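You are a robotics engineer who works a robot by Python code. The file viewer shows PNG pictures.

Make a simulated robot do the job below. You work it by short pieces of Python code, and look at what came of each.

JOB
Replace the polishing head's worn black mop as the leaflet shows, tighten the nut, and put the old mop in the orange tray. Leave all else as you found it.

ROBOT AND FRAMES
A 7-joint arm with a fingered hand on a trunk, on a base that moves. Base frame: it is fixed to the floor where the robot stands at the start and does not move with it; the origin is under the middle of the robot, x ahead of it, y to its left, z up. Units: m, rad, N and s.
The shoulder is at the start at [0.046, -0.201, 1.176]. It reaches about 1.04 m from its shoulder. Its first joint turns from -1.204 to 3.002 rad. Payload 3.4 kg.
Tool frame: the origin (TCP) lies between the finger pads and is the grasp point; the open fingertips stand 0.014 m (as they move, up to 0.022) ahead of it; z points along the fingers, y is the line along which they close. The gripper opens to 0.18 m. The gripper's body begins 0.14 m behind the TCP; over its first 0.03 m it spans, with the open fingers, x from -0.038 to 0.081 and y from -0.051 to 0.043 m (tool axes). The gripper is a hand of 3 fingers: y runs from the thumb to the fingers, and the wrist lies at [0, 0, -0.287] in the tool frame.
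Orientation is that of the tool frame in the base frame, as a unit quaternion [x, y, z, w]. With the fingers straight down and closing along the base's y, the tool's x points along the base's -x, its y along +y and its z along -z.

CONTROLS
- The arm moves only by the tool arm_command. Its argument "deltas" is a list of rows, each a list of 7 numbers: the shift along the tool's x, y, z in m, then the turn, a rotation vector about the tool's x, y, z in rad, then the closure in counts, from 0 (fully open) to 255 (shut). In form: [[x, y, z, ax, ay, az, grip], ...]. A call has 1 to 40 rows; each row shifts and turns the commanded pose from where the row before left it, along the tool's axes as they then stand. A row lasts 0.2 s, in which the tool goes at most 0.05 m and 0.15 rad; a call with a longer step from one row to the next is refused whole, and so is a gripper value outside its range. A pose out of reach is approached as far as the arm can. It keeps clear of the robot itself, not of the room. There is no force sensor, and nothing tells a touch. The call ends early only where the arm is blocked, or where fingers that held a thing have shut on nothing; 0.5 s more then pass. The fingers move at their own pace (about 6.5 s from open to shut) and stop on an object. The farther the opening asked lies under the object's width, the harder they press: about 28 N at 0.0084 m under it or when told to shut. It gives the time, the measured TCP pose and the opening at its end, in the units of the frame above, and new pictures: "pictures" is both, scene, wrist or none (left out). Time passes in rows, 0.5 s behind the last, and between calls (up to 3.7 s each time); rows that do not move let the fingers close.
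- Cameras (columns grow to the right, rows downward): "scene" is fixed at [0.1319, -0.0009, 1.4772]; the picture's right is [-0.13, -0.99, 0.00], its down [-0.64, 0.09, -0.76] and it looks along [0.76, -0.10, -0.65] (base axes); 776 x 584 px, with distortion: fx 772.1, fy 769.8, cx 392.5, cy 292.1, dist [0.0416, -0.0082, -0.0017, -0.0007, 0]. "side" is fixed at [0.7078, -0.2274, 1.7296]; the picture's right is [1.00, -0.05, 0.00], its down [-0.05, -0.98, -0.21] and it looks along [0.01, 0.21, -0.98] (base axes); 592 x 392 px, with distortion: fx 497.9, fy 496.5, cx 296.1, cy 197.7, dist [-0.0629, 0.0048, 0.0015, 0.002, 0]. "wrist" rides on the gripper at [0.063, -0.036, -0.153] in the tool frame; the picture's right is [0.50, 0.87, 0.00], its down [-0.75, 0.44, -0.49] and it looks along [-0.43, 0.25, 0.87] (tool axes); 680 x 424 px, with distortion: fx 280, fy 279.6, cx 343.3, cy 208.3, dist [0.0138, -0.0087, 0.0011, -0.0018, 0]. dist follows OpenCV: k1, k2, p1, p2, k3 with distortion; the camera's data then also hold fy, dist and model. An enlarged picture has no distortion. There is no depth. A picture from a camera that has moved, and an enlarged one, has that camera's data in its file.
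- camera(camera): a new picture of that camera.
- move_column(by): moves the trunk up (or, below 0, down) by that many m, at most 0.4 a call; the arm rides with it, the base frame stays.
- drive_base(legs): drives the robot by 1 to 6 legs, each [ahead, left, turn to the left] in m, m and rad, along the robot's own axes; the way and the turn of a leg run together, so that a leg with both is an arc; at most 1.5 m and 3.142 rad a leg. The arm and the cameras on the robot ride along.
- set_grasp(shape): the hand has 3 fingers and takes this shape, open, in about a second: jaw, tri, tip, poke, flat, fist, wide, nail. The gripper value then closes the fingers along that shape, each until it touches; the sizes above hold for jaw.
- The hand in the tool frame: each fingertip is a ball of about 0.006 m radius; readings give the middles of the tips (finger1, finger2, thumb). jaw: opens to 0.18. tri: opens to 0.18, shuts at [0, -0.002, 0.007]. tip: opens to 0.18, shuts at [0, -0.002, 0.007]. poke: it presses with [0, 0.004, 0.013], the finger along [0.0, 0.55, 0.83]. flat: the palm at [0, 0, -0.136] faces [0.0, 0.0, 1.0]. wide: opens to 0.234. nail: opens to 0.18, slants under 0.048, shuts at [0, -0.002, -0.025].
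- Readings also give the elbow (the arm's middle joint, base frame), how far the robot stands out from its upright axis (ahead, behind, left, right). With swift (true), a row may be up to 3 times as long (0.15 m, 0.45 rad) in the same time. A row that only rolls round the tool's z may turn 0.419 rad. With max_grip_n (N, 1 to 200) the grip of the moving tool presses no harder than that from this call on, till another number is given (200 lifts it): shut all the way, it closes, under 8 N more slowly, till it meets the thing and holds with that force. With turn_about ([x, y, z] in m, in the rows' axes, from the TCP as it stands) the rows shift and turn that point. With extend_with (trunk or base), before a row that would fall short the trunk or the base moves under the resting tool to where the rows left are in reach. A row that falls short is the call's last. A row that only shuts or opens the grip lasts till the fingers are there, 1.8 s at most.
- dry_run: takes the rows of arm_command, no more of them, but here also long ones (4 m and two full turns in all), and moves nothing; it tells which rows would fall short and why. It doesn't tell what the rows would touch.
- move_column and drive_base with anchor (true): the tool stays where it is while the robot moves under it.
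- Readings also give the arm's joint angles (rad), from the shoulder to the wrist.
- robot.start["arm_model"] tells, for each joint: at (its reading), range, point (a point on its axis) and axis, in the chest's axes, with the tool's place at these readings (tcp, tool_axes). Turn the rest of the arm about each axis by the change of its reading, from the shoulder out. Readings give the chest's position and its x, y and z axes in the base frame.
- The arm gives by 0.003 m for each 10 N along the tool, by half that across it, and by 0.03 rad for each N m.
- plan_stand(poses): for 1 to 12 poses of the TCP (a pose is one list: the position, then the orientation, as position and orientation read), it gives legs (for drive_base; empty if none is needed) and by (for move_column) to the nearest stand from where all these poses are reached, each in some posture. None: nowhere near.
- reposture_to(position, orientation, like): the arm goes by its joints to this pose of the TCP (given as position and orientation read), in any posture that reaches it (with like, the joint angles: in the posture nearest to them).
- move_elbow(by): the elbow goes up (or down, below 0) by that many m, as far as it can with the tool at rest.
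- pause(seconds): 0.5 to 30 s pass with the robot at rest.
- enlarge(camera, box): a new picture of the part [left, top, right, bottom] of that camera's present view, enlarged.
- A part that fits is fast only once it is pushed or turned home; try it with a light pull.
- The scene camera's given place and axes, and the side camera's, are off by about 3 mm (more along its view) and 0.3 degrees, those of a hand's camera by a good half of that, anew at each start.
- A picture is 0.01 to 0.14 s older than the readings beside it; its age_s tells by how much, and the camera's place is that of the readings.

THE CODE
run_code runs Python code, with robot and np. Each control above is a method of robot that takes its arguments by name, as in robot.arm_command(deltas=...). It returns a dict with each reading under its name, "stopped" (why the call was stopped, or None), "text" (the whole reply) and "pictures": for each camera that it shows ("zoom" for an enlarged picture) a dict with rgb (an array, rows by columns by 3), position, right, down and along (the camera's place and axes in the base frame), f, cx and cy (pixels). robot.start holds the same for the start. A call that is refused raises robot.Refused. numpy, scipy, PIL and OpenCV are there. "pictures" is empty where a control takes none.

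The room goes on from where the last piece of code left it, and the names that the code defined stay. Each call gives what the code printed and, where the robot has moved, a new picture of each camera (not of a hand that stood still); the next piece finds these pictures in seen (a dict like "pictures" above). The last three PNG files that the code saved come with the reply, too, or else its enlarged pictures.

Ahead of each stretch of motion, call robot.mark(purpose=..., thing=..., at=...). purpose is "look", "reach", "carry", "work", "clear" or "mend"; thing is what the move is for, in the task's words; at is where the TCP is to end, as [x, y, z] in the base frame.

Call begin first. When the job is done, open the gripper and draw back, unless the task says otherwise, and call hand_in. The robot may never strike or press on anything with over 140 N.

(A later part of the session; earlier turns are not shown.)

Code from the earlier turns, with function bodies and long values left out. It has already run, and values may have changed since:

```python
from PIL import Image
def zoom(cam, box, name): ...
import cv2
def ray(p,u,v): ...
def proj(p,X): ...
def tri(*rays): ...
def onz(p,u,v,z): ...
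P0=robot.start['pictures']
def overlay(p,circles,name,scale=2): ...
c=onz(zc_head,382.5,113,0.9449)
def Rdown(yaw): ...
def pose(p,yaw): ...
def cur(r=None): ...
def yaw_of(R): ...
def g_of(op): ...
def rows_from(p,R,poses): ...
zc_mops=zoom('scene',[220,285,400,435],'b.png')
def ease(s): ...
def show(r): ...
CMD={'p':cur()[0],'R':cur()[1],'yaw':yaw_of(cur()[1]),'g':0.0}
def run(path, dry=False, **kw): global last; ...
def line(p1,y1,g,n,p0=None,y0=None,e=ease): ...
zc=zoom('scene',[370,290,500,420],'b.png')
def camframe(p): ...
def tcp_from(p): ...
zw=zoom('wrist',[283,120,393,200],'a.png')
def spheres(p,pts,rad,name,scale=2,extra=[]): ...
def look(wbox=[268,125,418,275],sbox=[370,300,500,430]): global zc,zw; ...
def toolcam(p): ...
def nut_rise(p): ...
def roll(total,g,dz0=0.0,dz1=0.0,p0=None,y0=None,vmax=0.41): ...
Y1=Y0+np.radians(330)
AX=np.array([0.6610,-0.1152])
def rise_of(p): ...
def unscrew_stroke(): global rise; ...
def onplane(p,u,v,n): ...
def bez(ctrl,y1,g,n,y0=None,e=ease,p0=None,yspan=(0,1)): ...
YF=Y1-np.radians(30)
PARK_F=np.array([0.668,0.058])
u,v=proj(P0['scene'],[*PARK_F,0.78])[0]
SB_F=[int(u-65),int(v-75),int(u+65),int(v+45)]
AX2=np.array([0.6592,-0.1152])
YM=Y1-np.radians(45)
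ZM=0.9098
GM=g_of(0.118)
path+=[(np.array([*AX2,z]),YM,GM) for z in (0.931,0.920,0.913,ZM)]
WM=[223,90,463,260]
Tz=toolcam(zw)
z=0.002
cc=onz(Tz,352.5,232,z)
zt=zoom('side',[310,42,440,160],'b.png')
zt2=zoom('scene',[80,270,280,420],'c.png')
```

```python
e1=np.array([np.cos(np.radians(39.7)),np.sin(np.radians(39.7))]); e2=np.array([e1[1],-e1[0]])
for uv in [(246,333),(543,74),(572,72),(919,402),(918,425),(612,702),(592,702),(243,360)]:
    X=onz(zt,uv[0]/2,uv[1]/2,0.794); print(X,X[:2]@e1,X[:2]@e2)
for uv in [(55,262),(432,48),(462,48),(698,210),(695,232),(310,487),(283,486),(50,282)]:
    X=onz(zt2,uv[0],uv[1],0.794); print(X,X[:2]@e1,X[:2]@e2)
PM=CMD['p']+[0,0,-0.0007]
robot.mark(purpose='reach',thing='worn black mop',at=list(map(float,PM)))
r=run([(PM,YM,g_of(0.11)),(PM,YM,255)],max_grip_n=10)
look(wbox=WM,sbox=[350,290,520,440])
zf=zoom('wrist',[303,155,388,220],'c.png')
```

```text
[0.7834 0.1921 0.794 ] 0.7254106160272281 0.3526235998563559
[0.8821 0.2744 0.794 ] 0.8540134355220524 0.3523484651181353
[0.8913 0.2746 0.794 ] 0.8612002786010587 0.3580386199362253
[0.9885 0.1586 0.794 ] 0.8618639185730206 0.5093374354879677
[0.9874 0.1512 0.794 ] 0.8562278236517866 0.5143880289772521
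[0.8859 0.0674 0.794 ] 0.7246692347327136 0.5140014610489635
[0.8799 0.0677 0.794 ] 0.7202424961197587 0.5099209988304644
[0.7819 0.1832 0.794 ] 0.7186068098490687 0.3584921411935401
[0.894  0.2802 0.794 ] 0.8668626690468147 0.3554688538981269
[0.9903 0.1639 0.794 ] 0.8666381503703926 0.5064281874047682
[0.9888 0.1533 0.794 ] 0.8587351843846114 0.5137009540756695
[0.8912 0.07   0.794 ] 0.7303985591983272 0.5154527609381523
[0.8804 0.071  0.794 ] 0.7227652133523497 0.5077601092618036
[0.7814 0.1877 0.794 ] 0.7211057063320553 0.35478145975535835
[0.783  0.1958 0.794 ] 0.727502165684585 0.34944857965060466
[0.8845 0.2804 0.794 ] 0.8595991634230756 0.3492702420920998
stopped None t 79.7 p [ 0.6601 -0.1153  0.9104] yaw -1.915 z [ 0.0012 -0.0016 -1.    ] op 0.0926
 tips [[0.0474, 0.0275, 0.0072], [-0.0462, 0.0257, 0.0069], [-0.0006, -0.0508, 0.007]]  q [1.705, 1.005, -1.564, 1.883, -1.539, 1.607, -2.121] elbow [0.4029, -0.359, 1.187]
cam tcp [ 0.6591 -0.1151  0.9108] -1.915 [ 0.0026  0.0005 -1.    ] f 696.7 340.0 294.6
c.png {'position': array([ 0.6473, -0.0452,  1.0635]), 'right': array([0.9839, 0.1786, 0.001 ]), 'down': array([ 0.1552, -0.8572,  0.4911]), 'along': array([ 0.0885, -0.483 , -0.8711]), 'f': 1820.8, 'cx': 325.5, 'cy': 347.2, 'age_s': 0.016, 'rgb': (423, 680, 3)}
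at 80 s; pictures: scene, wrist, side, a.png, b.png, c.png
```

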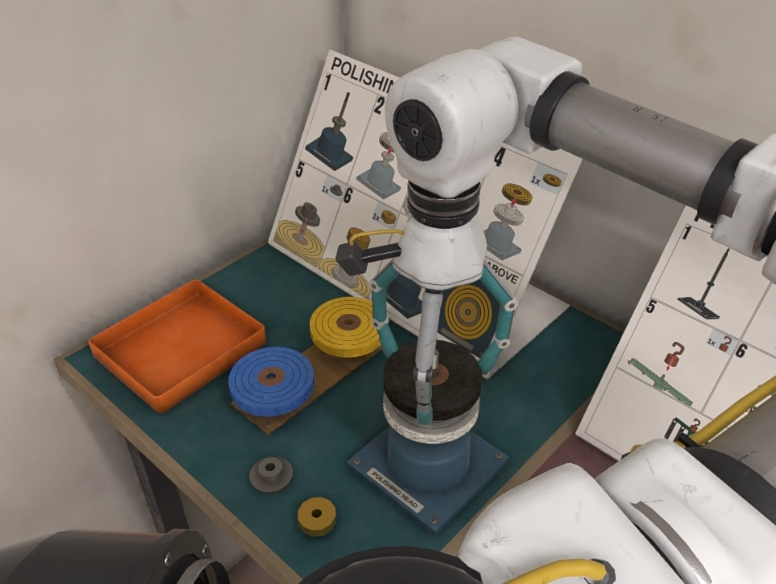

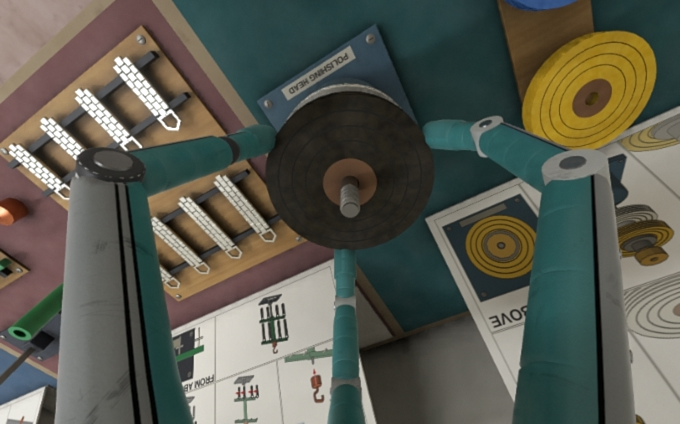

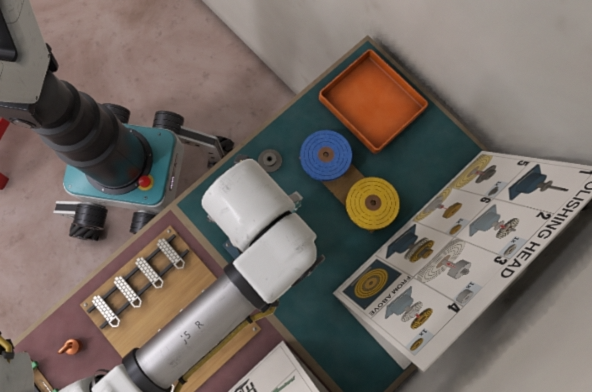

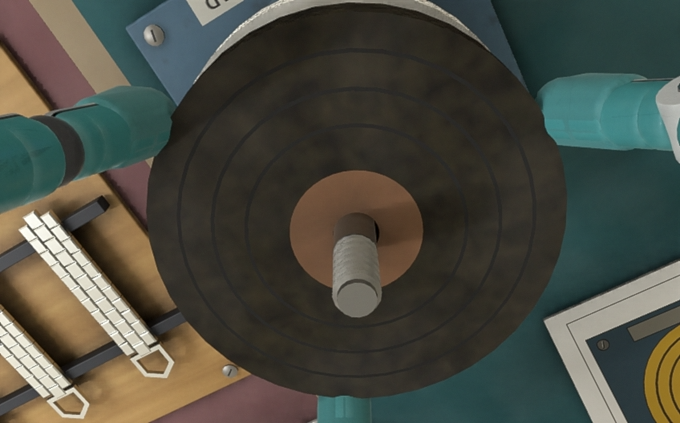

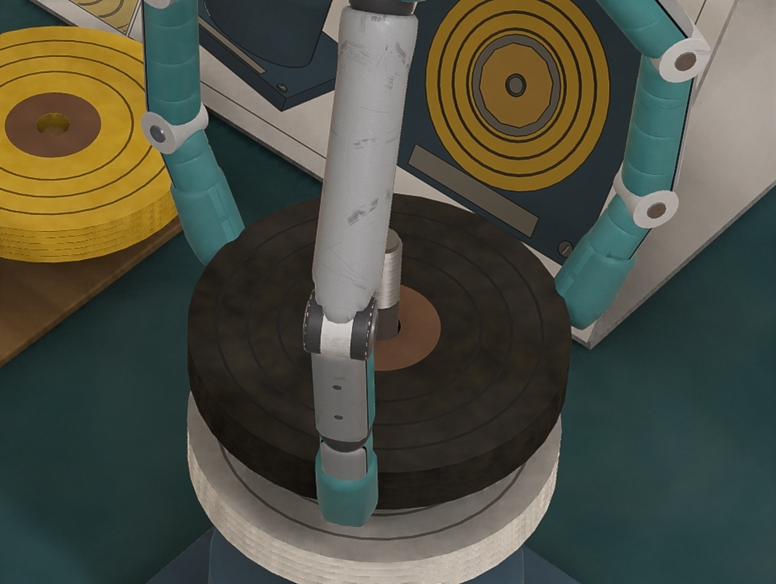

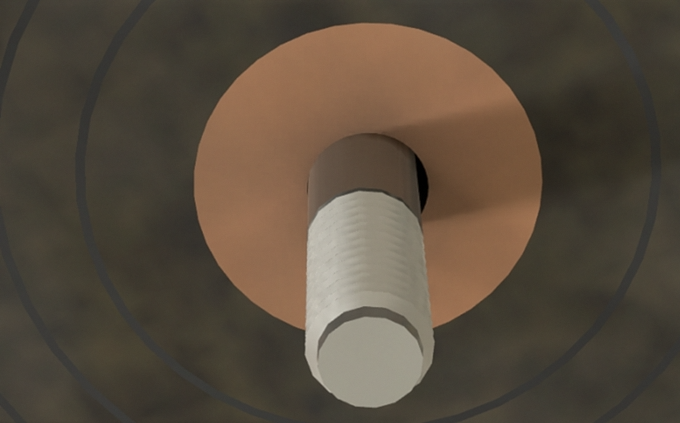

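```python
zf_mop_on=zf; zw_mop_on=zw
TRAY=0.779*e1+0.432*e2; print(TRAY)
robot.mark(purpose='carry',thing='worn black mop',at=[*map(float,TRAY),0.781])
PM2=PM+[-0.0008,0,0]
r=run(line(PM2+[0,0,0.064],YM,255,11,p0=PM2))
look(wbox=WM,sbox=[350,260,520,410])
zf=zoom('wrist',[303,155,388,220],'c.png')
```

```text
[0.8753 0.1652]
stopped None t 82.3 p [ 0.6603 -0.1161  0.9746] yaw -1.915 z [ 0.0028 -0.0005 -1.    ] op 0.0926
 tips [[0.0474, 0.0275, 0.0072], [-0.0463, 0.0266, 0.0064], [-0.0006, -0.0508, 0.007]]  q [1.785, 0.991, -1.501, 1.859, -1.459, 1.719, -2.119] elbow [0.4057, -0.3575, 1.2092]
cam tcp [ 0.6596 -0.1143  0.974 ] -1.914 [ 0.0023 -0.0008 -1.    ] f 696.7 340.0 294.6
c.png {'position': array([ 0.6478, -0.0443,  1.1266]), 'right': array([0.9838, 0.1794, 0.0004]), 'down': array([ 0.156 , -0.8565,  0.4921]), 'along': array([ 0.0886, -0.4841, -0.8705]), 'f': 1820.8, 'cx': 325.5, 'cy': 347.2, 'age_s': 0.027, 'rgb': (423, 680, 3)}
at 82 s; pictures: scene, wrist, side, a.png, b.png, c.png
```

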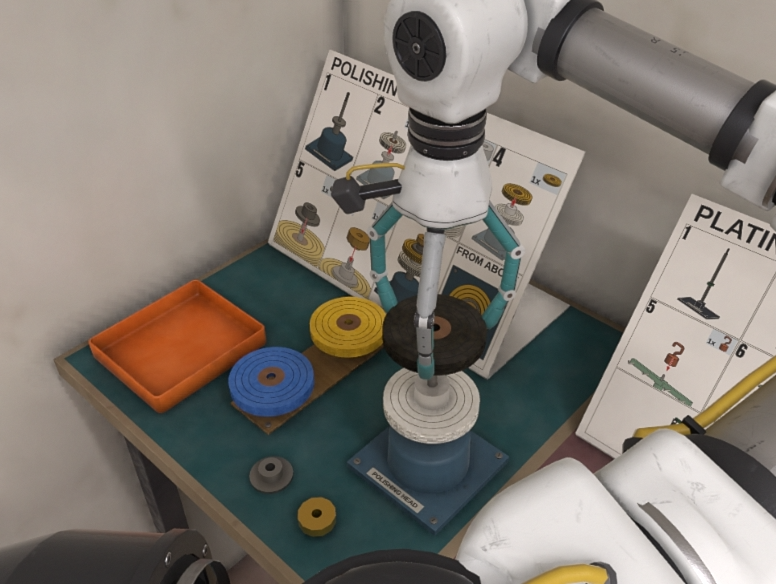

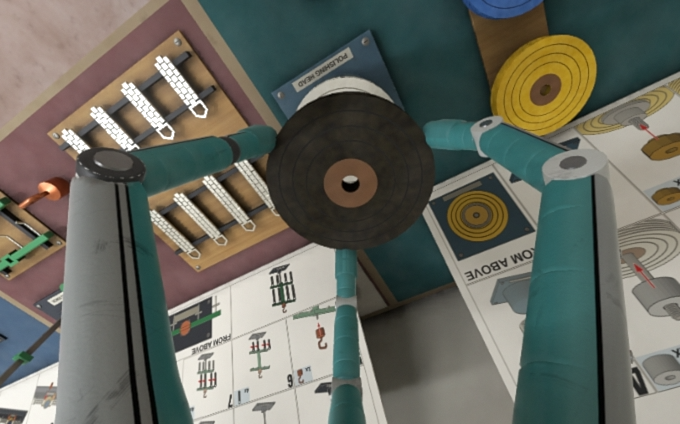

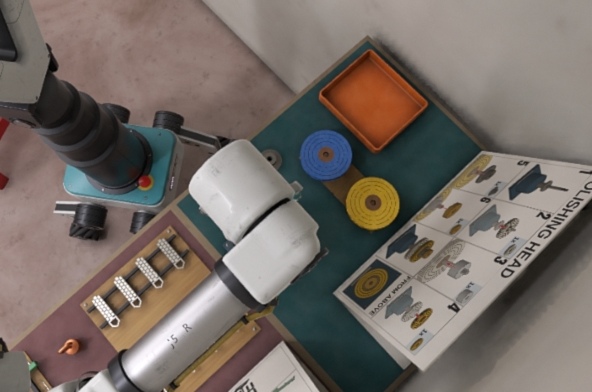

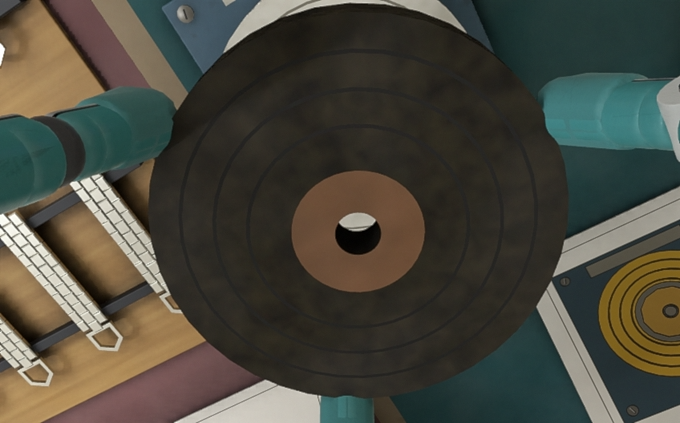

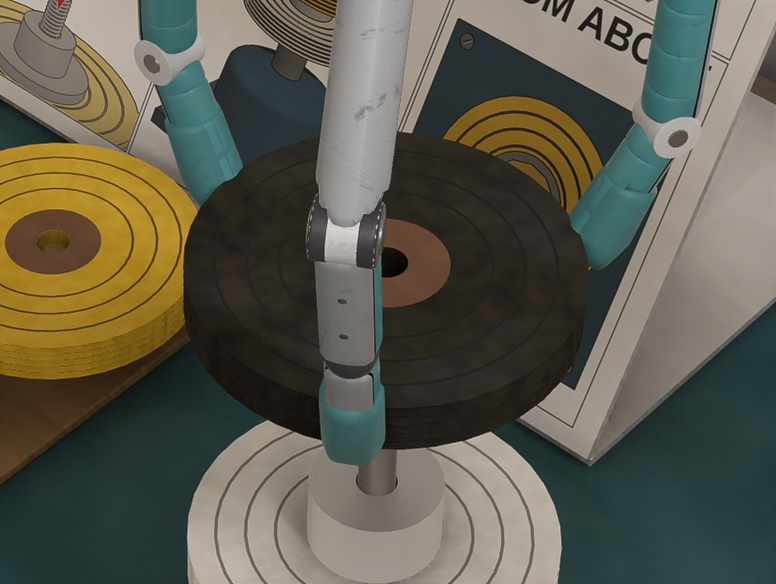

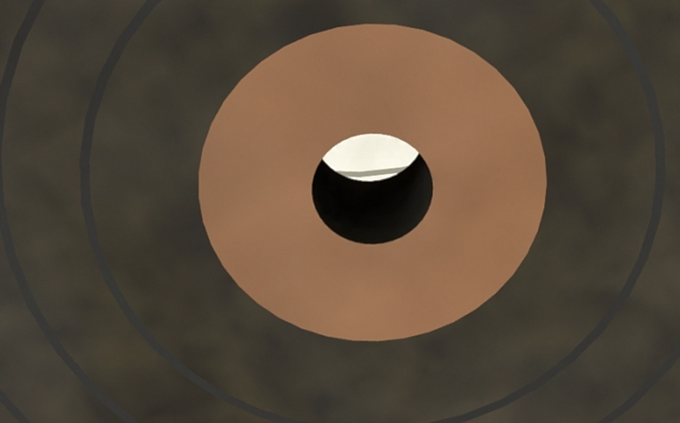

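```python
zw_mop_up,zc_mop_up=zw,zc
path=bez([[0.74,0.0,0.985],[0.85,0.14,0.96],[*TRAY,0.90],[*TRAY,0.82]],YM,255,17)
run(path+line([*TRAY,0.778],YM,255,3,p0=path[-1][0]),dry=True)
r=run(path)
look(wbox=[183,40,503,290],sbox=[80,260,290,420])
```

```text
every row is in reach
stopped None t 86.0 p [0.8756 0.1648 0.8213] yaw -1.915 z [ 0.  0. -1.] op 0.0925
 tips [[0.0482, 0.0288, 0.0069], [-0.0463, 0.0266, 0.0064], [0.0001, -0.0501, 0.0073]]  q [1.588, 0.056, -1.634, 0.922, -1.592, 1.473, -2.131] elbow [0.6161, -0.077, 1.1454]
cam tcp [0.8758 0.1675 0.821 ] -1.914 [ 0.002  -0.0009 -1.    ] f 474.1 339.5 285.1
at 86 s; pictures: scene, wrist, side, a.png, b.png
```

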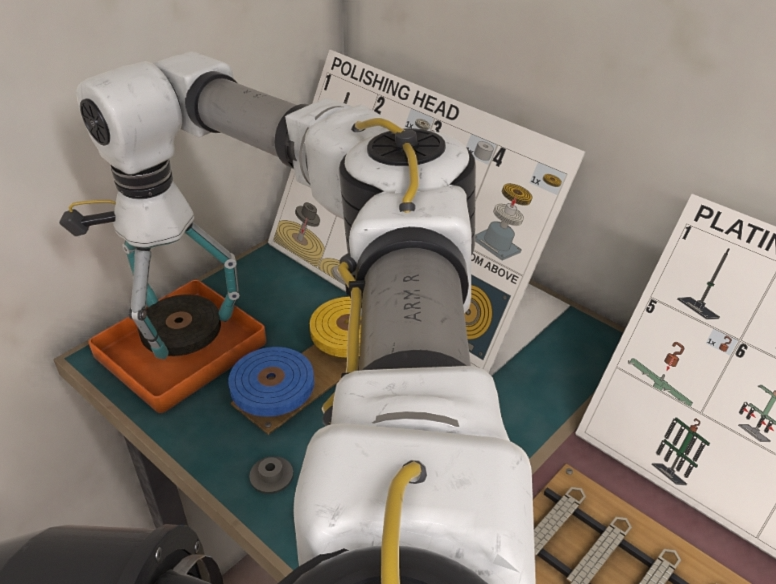

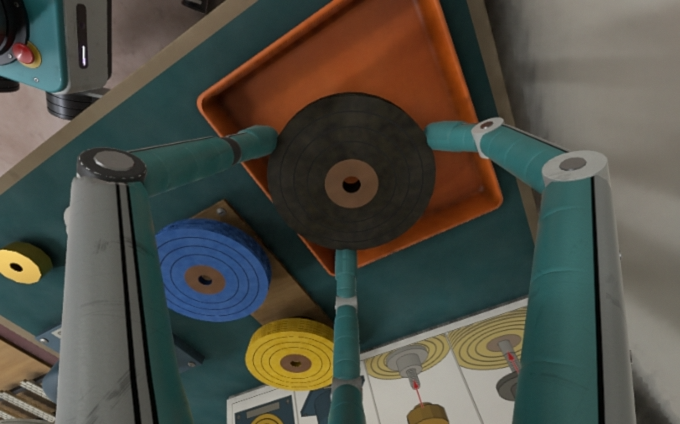

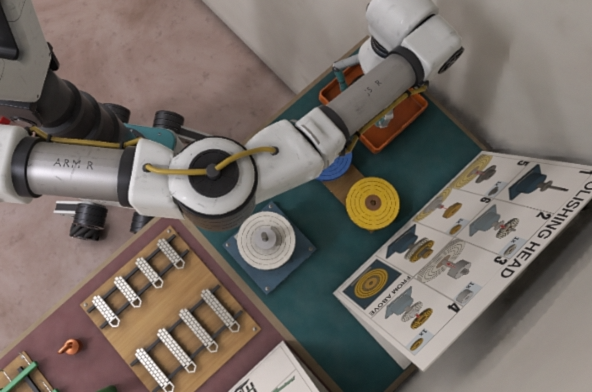

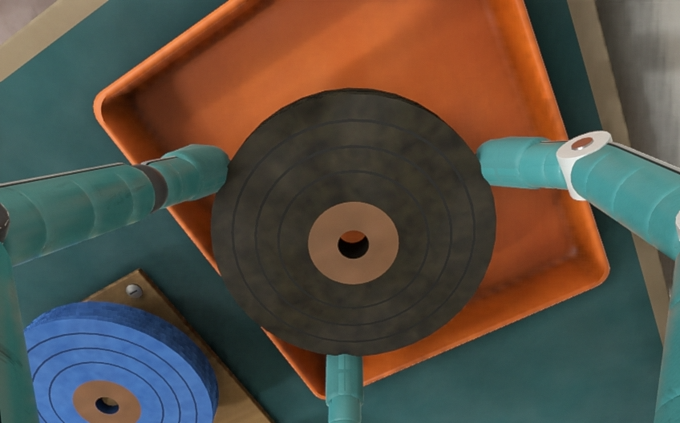

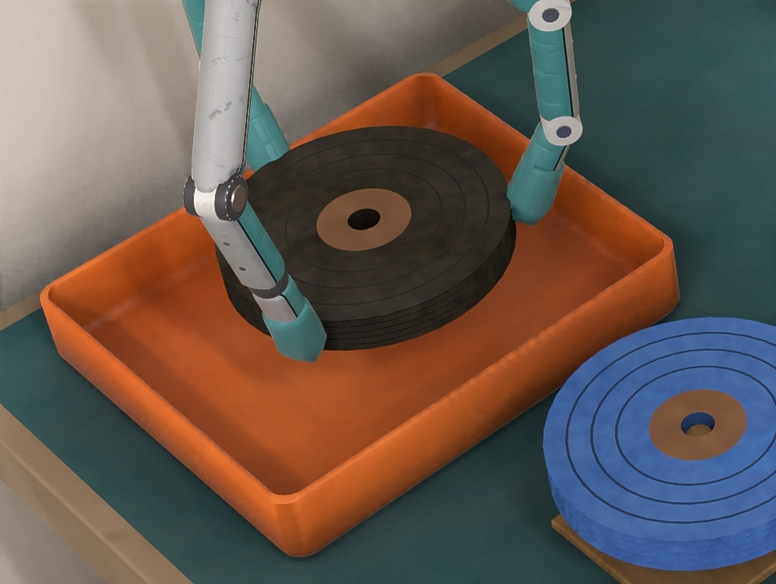

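```python
X=onz(zc,363.5,219,0.8225); print(X,X[:2]@e1,X[:2]@e2,'tray in scene: e1 .722-.867, e2 .349-.5145')
Tz=toolcam(zw)
for uv in [(108,125),(108,92),(235,0),(522,0),(598,262),(590,283),(335,388),(316,385)]:
    Y=Rdown(YM).apply(onz(Tz,*uv,0.029)); print(Y[:2]@e1,Y[:2]@e2)
print('mop',Rdown(YM).apply(onz(Tz,353,244,0.001))[:2]@np.c_[e1,e2])
```

```text
[0.8807 0.1687 0.8225] 0.7853489323399967 0.4327566050021322 tray in scene: e1 .722-.867, e2 .349-.5145
-0.05907764635910636 -0.07462518739541842
-0.050861449274471456 -0.0831588509099525
0.005880081543360856 -0.08305955423298905
0.08720480711023719 -0.0357282920472438
0.08268093123324882 0.07220795385041265
0.07690822192976642 0.08074011347844827
-0.050672979078235515 0.07816833979532727
-0.05799864618350703 0.0717729137606923
mop [0.0025 0.0018]
at 86 s; pictures: none, as the robot has not moved
```

```python
TR2=TRAY-0.001*e2
path=line([*TR2,0.7793],YM,255,7)
path+=[(path[-1][0],YM,255),(path[-1][0],YM,g_of(0.112))]
r=run(path)
look(wbox=[183,40,503,290],sbox=[80,260,290,420])
```

```text
stopped None t 88.8 p [0.8753 0.166  0.7801] yaw -1.915 z [ 0.0012 -0.0016 -1.    ] op 0.1115
 tips [[0.0548, 0.032, 0.0069], [-0.0551, 0.0313, 0.0064], [0.0005, -0.0628, 0.0072]]  q [1.532, 0.045, -1.656, 0.894, -1.618, 1.419, -2.142] elbow [0.6147, -0.0725, 1.1261]
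cam tcp [0.8751 0.1669 0.7806] -1.913 [ 0.0043 -0.0004 -1.    ] f 474.1 339.5 285.1
at 89 s; pictures: scene, wrist, side, a.png, b.png
```

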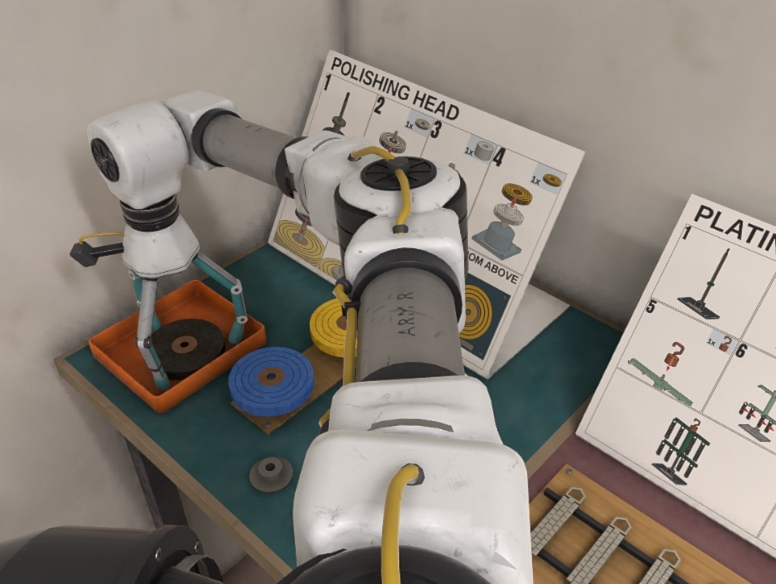

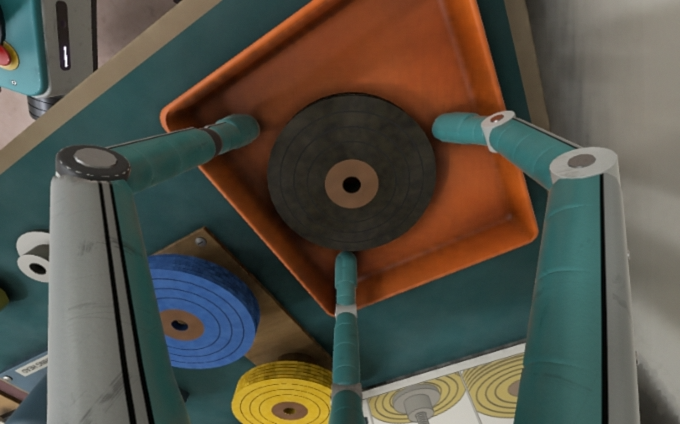

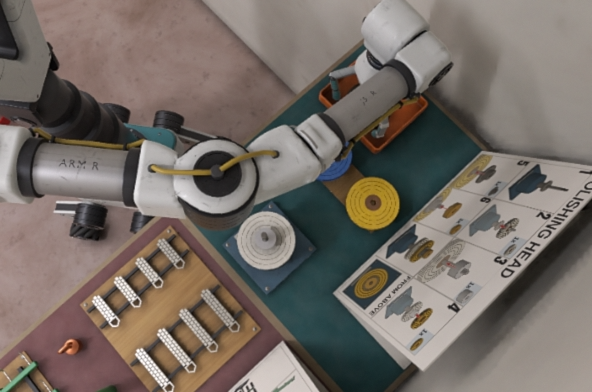

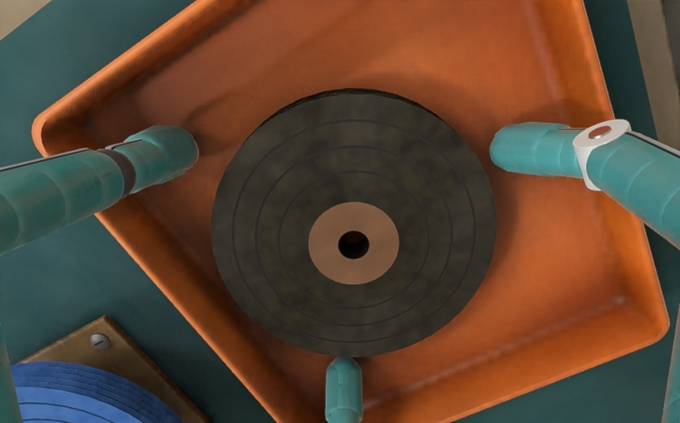

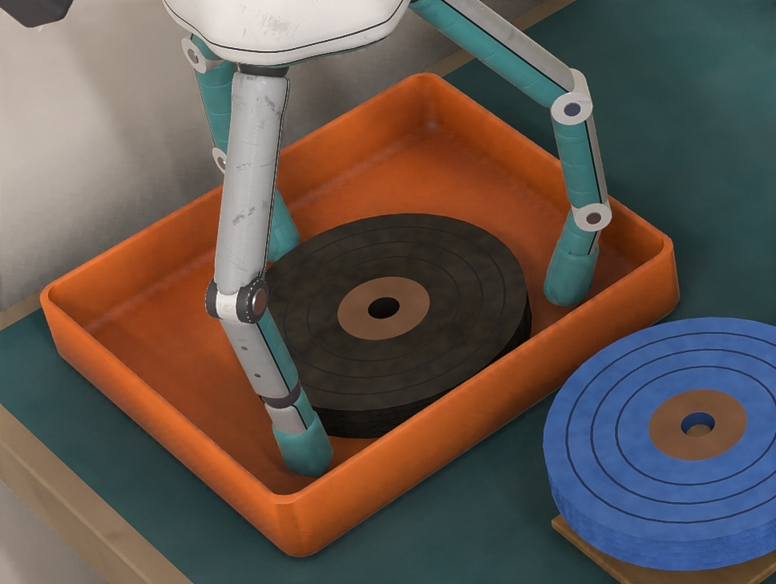

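```python
YEL=np.array([0.858,-0.045]); ZY=0.806
robot.mark(purpose='reach',thing='new yellow mop',at=[*map(float,YEL),ZY])
path=[(np.array([*TR2,z]),YM,g_of(0.112)) for z in (0.784,0.797,0.817)]
path+=bez([[*TR2,0.875],[0.868,0.10,0.875],[0.86,0.0,0.875],[*YEL,0.885],[*YEL,0.84]],YM,lambda u:g_of(0.112) if u<0.2 else g_of(0.119),10,p0=path[-1][0],e=lambda s:0.6*s+0.4*ease(s))
path+=[(np.array([*YEL,z]),YM,g_of(0.119)) for z in (0.828,0.818,0.81,ZY)]
for q in path: print(q[0])
r=run(path)
u,v=proj(P0['scene'],[*YEL,0.81])[0]
SB_Y=[int(u-80),int(v-75),int(u+80),int(v+65)]
look(wbox=WM,sbox=SB_Y)
```

```text
[0.8747 0.166  0.784 ]
[0.8747 0.166  0.797 ]
[0.8747 0.166  0.817 ]
[0.8744 0.1628 0.8349]
[0.873  0.1482 0.8525]
[0.8708 0.1239 0.8636]
[0.8683 0.0953 0.8697]
[0.8658 0.065  0.873 ]
[0.8634 0.0345 0.8743]
[0.8612 0.0052 0.8736]
[ 0.8594 -0.0213  0.8695]
[ 0.8582 -0.0406  0.8575]
[ 0.858 -0.045  0.84 ]
[ 0.858 -0.045  0.828]
[ 0.858 -0.045  0.818]
[ 0.858 -0.045  0.81 ]
[ 0.858 -0.045  0.806]
stopped None t 92.6 p [ 0.8608 -0.0464  0.8063] yaw -1.915 z [ 0.  0. -1.] op 0.1199
 tips [[0.0573, 0.0329, 0.0073], [-0.0575, 0.0325, 0.0075], [-0.0003, -0.0659, 0.008]]  q [1.567, 0.475, -1.623, 1.122, -1.609, 1.449, -2.346] elbow [0.5539, -0.2271, 1.1423]
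cam tcp [ 0.8587 -0.0441  0.8062] -1.914 [ 0.0032 -0.0001 -1.    ] f 696.7 340.0 294.6
at 93 s; pictures: scene, wrist, side, a.png, b.png
```

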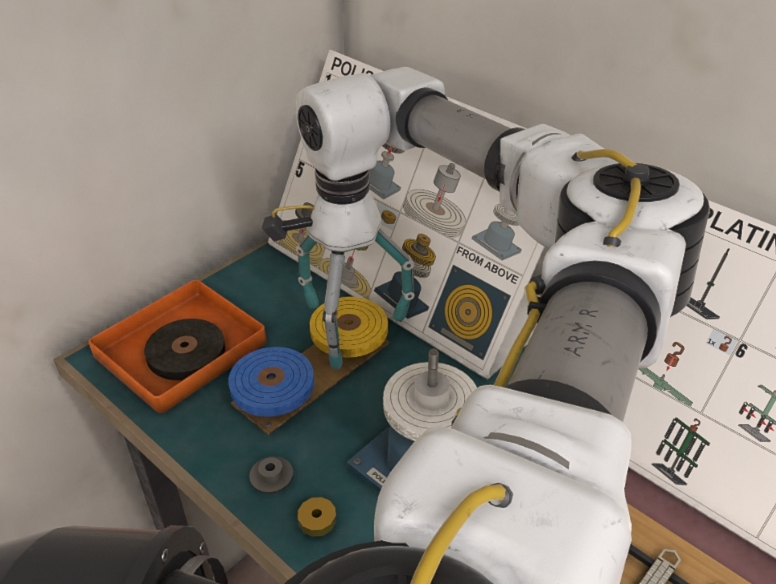

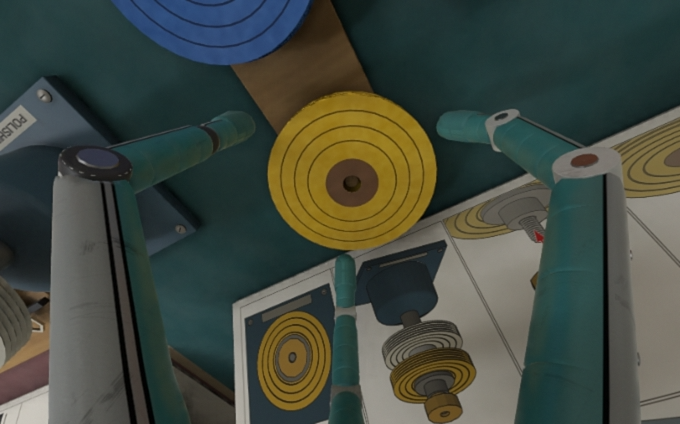

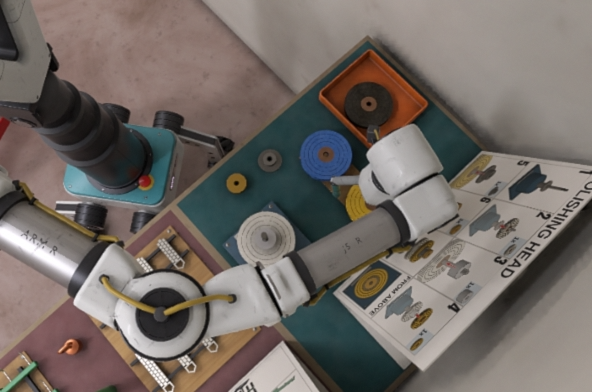

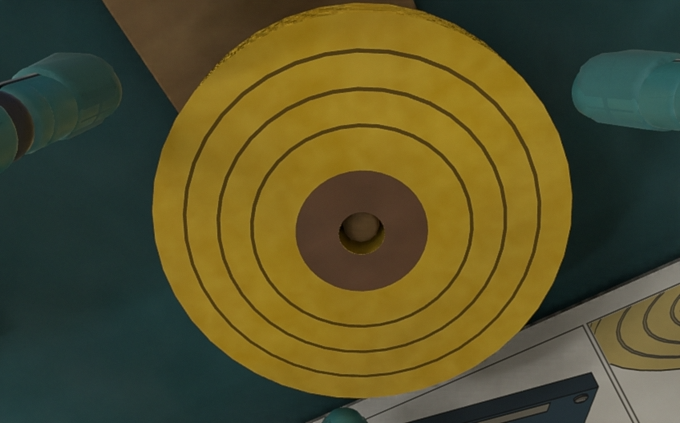

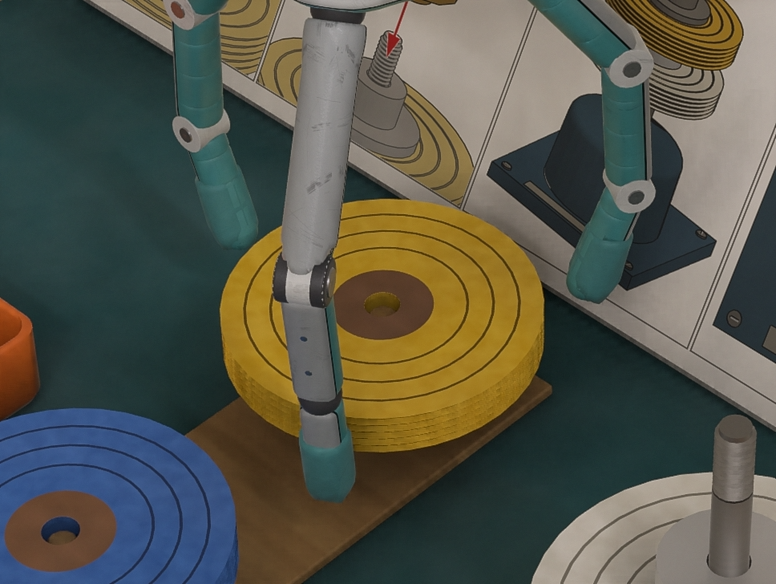

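```python
zsp_free=zoom('scene',[395,335,471,410],'c.png')
PY=CMD['p']+[0.001,0.0002,-0.0012]
robot.mark(purpose='reach',thing='new yellow mop',at=list(map(float,PY)))
r=run([(PY,YM,g_of(0.112)),(PY,YM,255)],max_grip_n=10)
assert 0.085<r['opening']<0.1
robot.mark(purpose='carry',thing='new yellow mop',at=[0.659,-0.116,0.909])
r=run(line(PY+[0,0,0.035],YM,255,6))
look(wbox=WM,sbox=SB_Y)
```

```text
c.png {'position': array([ 0.1319, -0.0009,  1.4772]), 'right': array([-0.1336, -0.991 ,  0.    ]), 'down': array([-0.64  ,  0.0862, -0.7635]), 'along': array([ 0.7567, -0.102 , -0.6458]), 'f': 5995.7, 'cx': 73.3, 'cy': -334.3, 'age_s': 0.036, 'rgb': (584, 776, 3)}
stopped None t 94.5 p [ 0.8601 -0.0457  0.8041] yaw -1.915 z [ 0.0012 -0.0016 -1.    ] op 0.0909
 tips [[0.0497, 0.027, 0.0075], [-0.0472, 0.0271, 0.0067], [0.0004, -0.0492, 0.0072]]  q [1.566, 0.475, -1.625, 1.122, -1.609, 1.445, -2.346] elbow [0.552, -0.2254, 1.1429]
stopped None t 96.4 p [ 0.8611 -0.0445  0.8388] yaw -1.915 z [ 0.0028 -0.0005 -1.    ] op 0.0909
 tips [[0.05, 0.0292, 0.0076], [-0.0458, 0.0283, 0.0069], [-0.0006, -0.0479, 0.0073]]  q [1.609, 0.482, -1.607, 1.143, -1.592, 1.496, -2.335] elbow [0.5569, -0.2294, 1.1546]
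cam tcp [ 0.8588 -0.0446  0.8401] -1.913 [ 0.0051 -0.     -1.    ] f 696.7 340.0 294.6
at 96 s; pictures: scene, wrist, side, c.png, a.png, b.png
```

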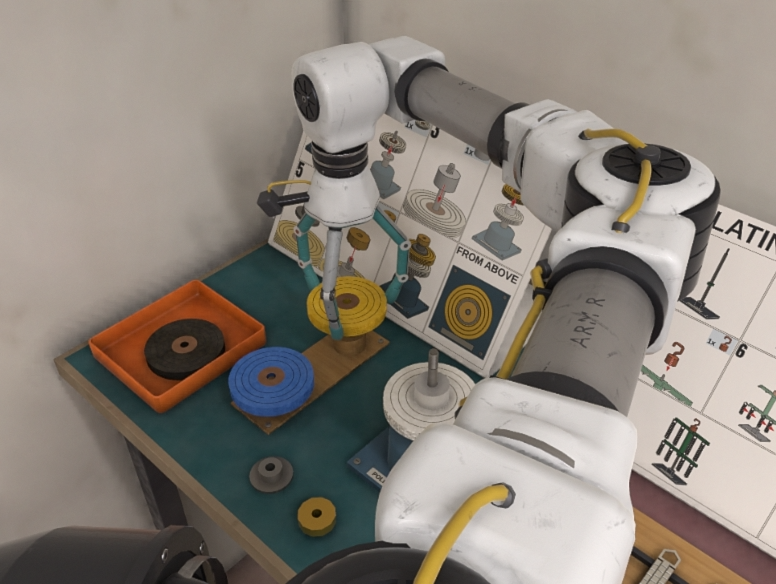

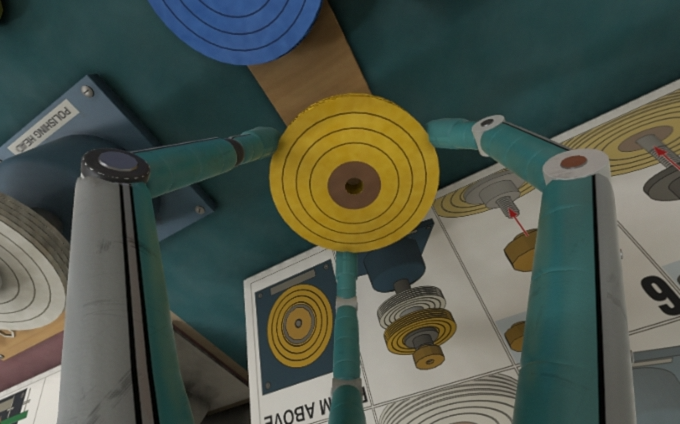

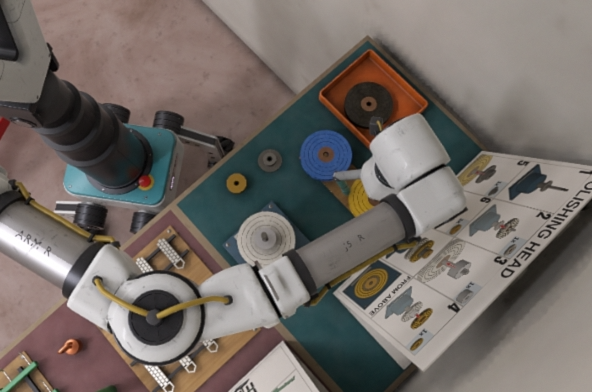

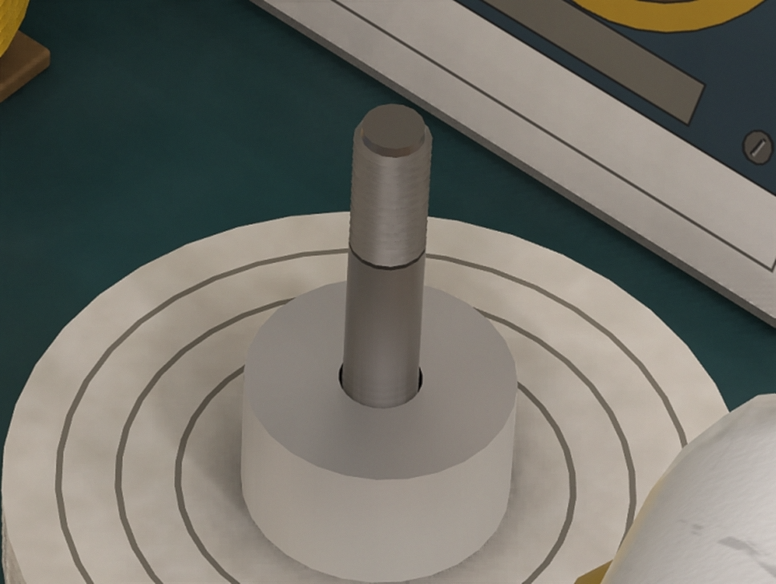

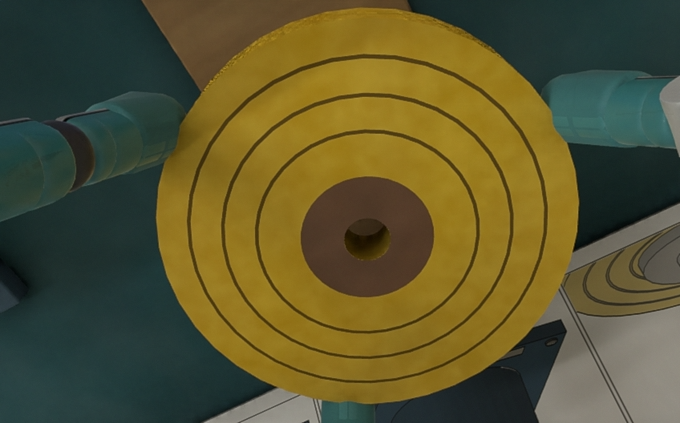

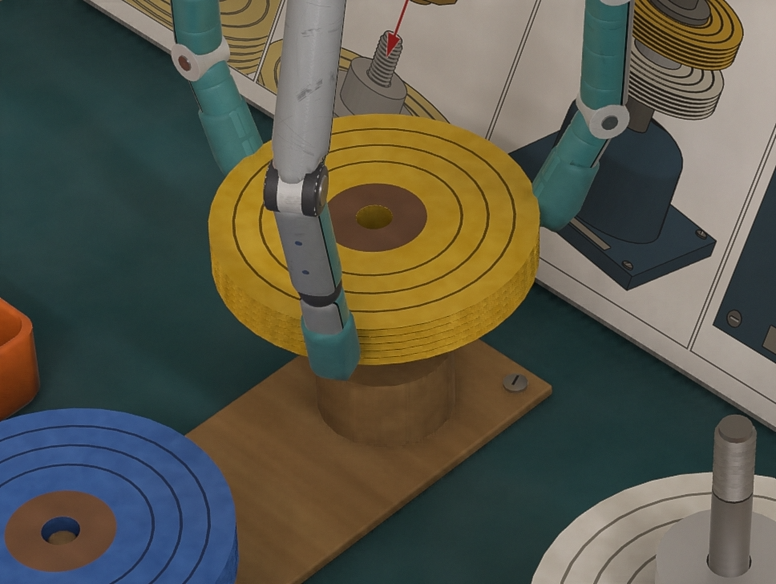

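```python
Tz=toolcam(zw)
off=onz(Tz,367,239.5,0.001); print(off)
AXC=np.array([0.6600,-0.1150])
YI=Y1-np.radians(5)
tgt=AXC-Rdown(YI).apply(off)[:2]; print(tgt)
p=CMD['p']
path=bez([[p[0],p[1],0.92],[0.83,-0.045,1.0],[0.72,-0.09,1.02],[*tgt,1.01],[*tgt,0.966]],YI,255,15,yspan=(0.3,1))
path+=[(np.array([*tgt,z]),YI,255) for z in (0.962,0.9595)]
for q in path: print(q[0],np.linalg.norm(q[0][:2]-AXC))
run(path,dry=True)
r=run(path)
SBM=[370,285,500,395]
look(wbox=WM,sbox=SBM)
WH=[318,160,388,210]
zf=zoom('wrist',WH,'c.png')
```

```text
[0.0009 0.005  0.001 ]
[ 0.6556 -0.1176]
[ 0.859  -0.0448  0.844 ] 0.2109878514364278
[ 0.8585 -0.0448  0.8558] 0.21053984503230913
[ 0.8566 -0.0451  0.874 ] 0.20862317779621167
[ 0.8515 -0.046   0.897 ] 0.20352199783871633
[ 0.8413 -0.0485  0.9226] 0.19314910438035815
[ 0.8248 -0.0533  0.9479] 0.1759687234333406
[ 0.8021 -0.0606  0.9697] 0.1521643011721784
[ 0.7752 -0.0701  0.9861] 0.12367448128909841
[ 0.7466 -0.0808  0.9966] 0.09308760642394527
[ 0.7184 -0.0918  1.0013] 0.06285314206878445
[ 0.6928 -0.1021  1.0001] 0.03523817410150804
[ 0.6721 -0.1106  0.9932] 0.012822908059549281
[ 0.6595 -0.1159  0.9813] 0.0010207006546250944
[ 0.6559 -0.1174  0.9702] 0.004802895160394321
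[ 0.6556 -0.1176  0.966 ] 0.005070497414368988
[ 0.6556 -0.1176  0.962 ] 0.005070497414368988
[ 0.6556 -0.1176  0.9595] 0.005070497414368988
every row is in reach
stopped None t 100.1 p [ 0.657 -0.119  0.959] yaw -1.223 z [ 0.0011  0.0016 -1.    ] op 0.0909
 tips [[0.05, 0.0292, 0.0076], [-0.0458, 0.0283, 0.0069], [-0.0006, -0.0479, 0.0073]]  q [1.765, 1.007, -1.52, 1.874, -1.48, 1.688, -2.815] elbow [0.3989, -0.3571, 1.2049]
cam tcp [ 0.6554 -0.1185  0.9601] -1.223 [ 0.0062  0.0022 -1.    ] f 696.7 340.0 294.6
c.png {'position': array([ 0.6011, -0.0722,  1.1126]), 'right': array([0.6438, 0.7652, 0.004 ]), 'down': array([ 0.6641, -0.5613,  0.494 ]), 'along': array([ 0.3802, -0.3154, -0.8695]), 'f': 2368.0, 'cx': 257.9, 'cy': 409.2, 'age_s': 0.02, 'rgb': (423, 680, 3)}
at 100 s; pictures: scene, wrist, side, a.png, b.png, c.png
```

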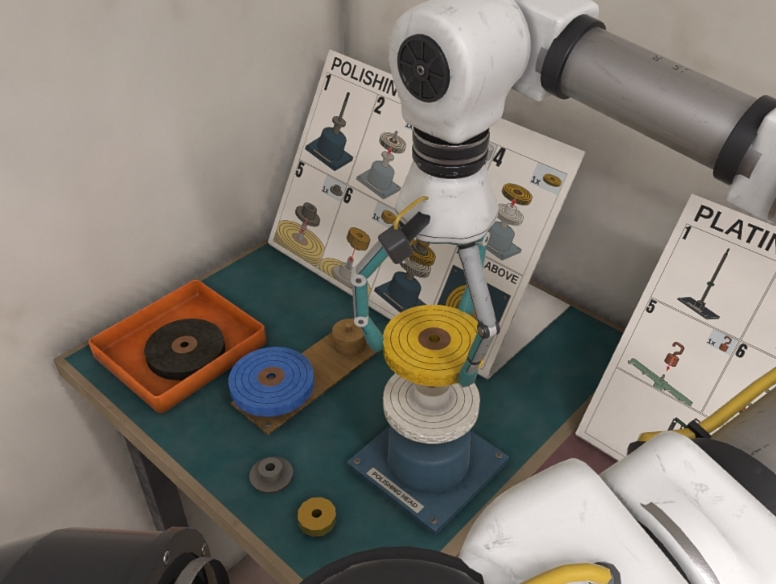

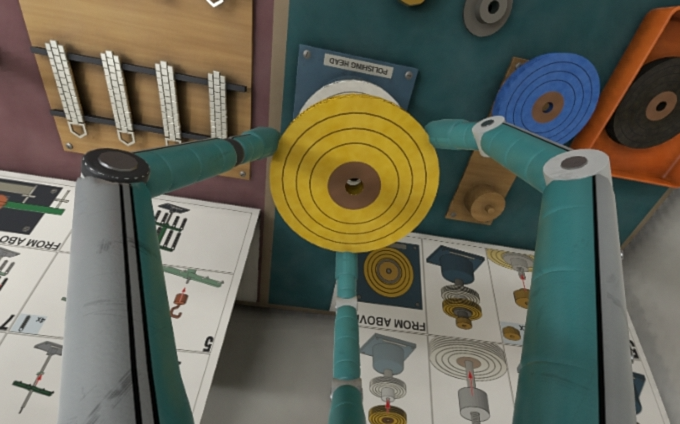

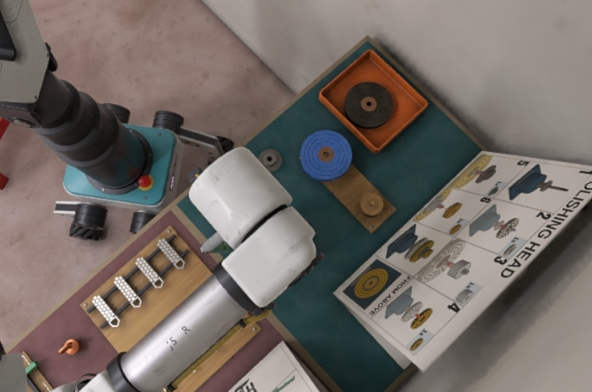

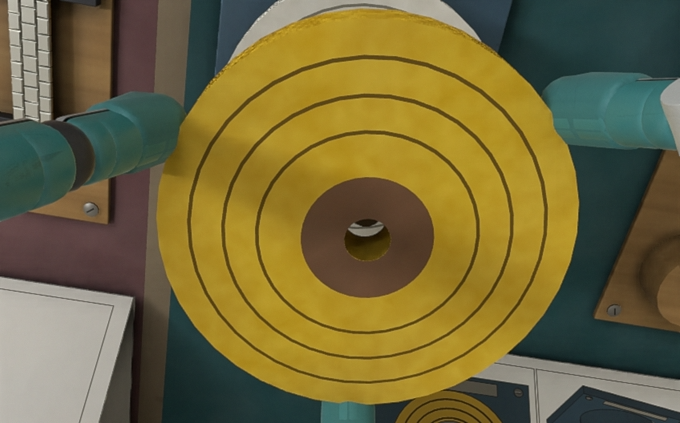

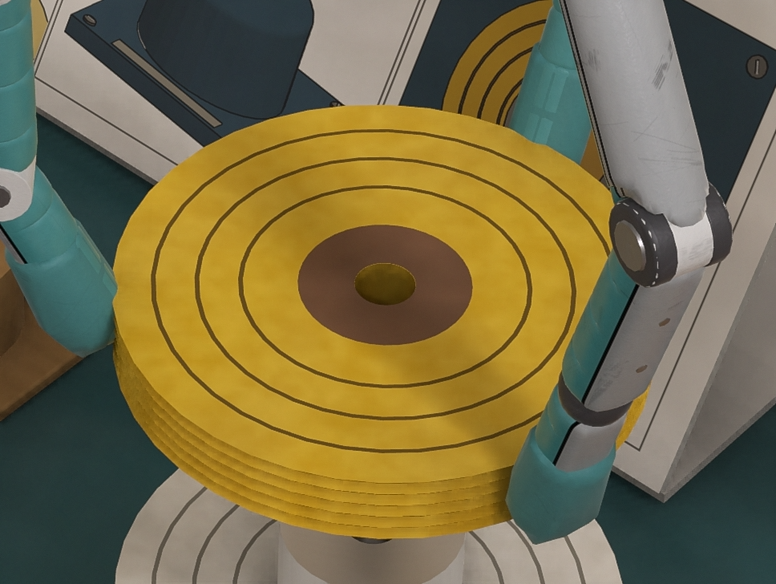

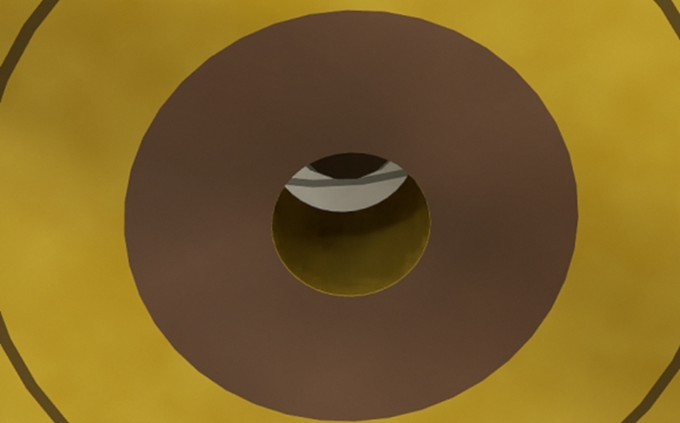

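```python
from scipy.optimize import least_squares
T=toolcam(zf)
top=onz(T,351,225,0.001); print('top',top)
fwd=np.array([-0.866,0.5,0])
for th in (0.013,0.014,0.015): print(th,proj(T,top+[0,0,th]+0.0055*fwd))
SP=np.array([c[0],c[1],0.9434])
def solve(yaw,top,thick,uv_tip,uv_scene,T,zc):
    Rm=Rdown(yaw)
    def res(x):
        # x: offset of the part's centre from the axis (base), gap over the tip
        tip=top+Rm.inv().apply([-x[0],-x[1],-(thick+x[2])])
        a=(proj(T,tip+0.004*fwd)[0]-uv_tip)/T['f']*0.19
        b=(proj(zc,SP+[x[0],x[1],thick+x[2]])[0]-uv_scene)/zc['f']*0.75
        return np.r_[a,b]*1000
    s=least_squares(res,[0,0,0.003],x_scale=0.001,diff_step=None,jac='3-point')
    print('offset mm',s.x*1000,'res',s.fun)
    return s.x
x=solve(YI,top,0.014,np.array([348,179]),np.array([385,284]),T,zc)
overlay(zc,[(SP+[x[0],x[1],x[2]+dz],rr) for dz,rr in [(0.014,0.0055),(0.014,0.016),(0.014,0.05),(0,0.05)]],'a.png')
tip=top+Rdown(YI).inv().apply([-x[0],-x[1],-(0.014+x[2])])
overlay(T,[(top,0.0055),(top,0.016),(top+[0,0,0.014],0.0055),(tip,0.004),(tip+[0,0,0.0015],0.005)],'b.png')
```

```text
top [0.0007 0.0052 0.001 ]
0.013 [[347.0143 217.0966]]
0.014 [[346.8027 211.6183]]
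0.015 [[346.5931 206.1912]]
offset mm [-0.3365  0.0319  3.5757] res [ 0.0525 -0.0561 -0.073   0.0275]
at 100 s; pictures: a.png, b.png
```

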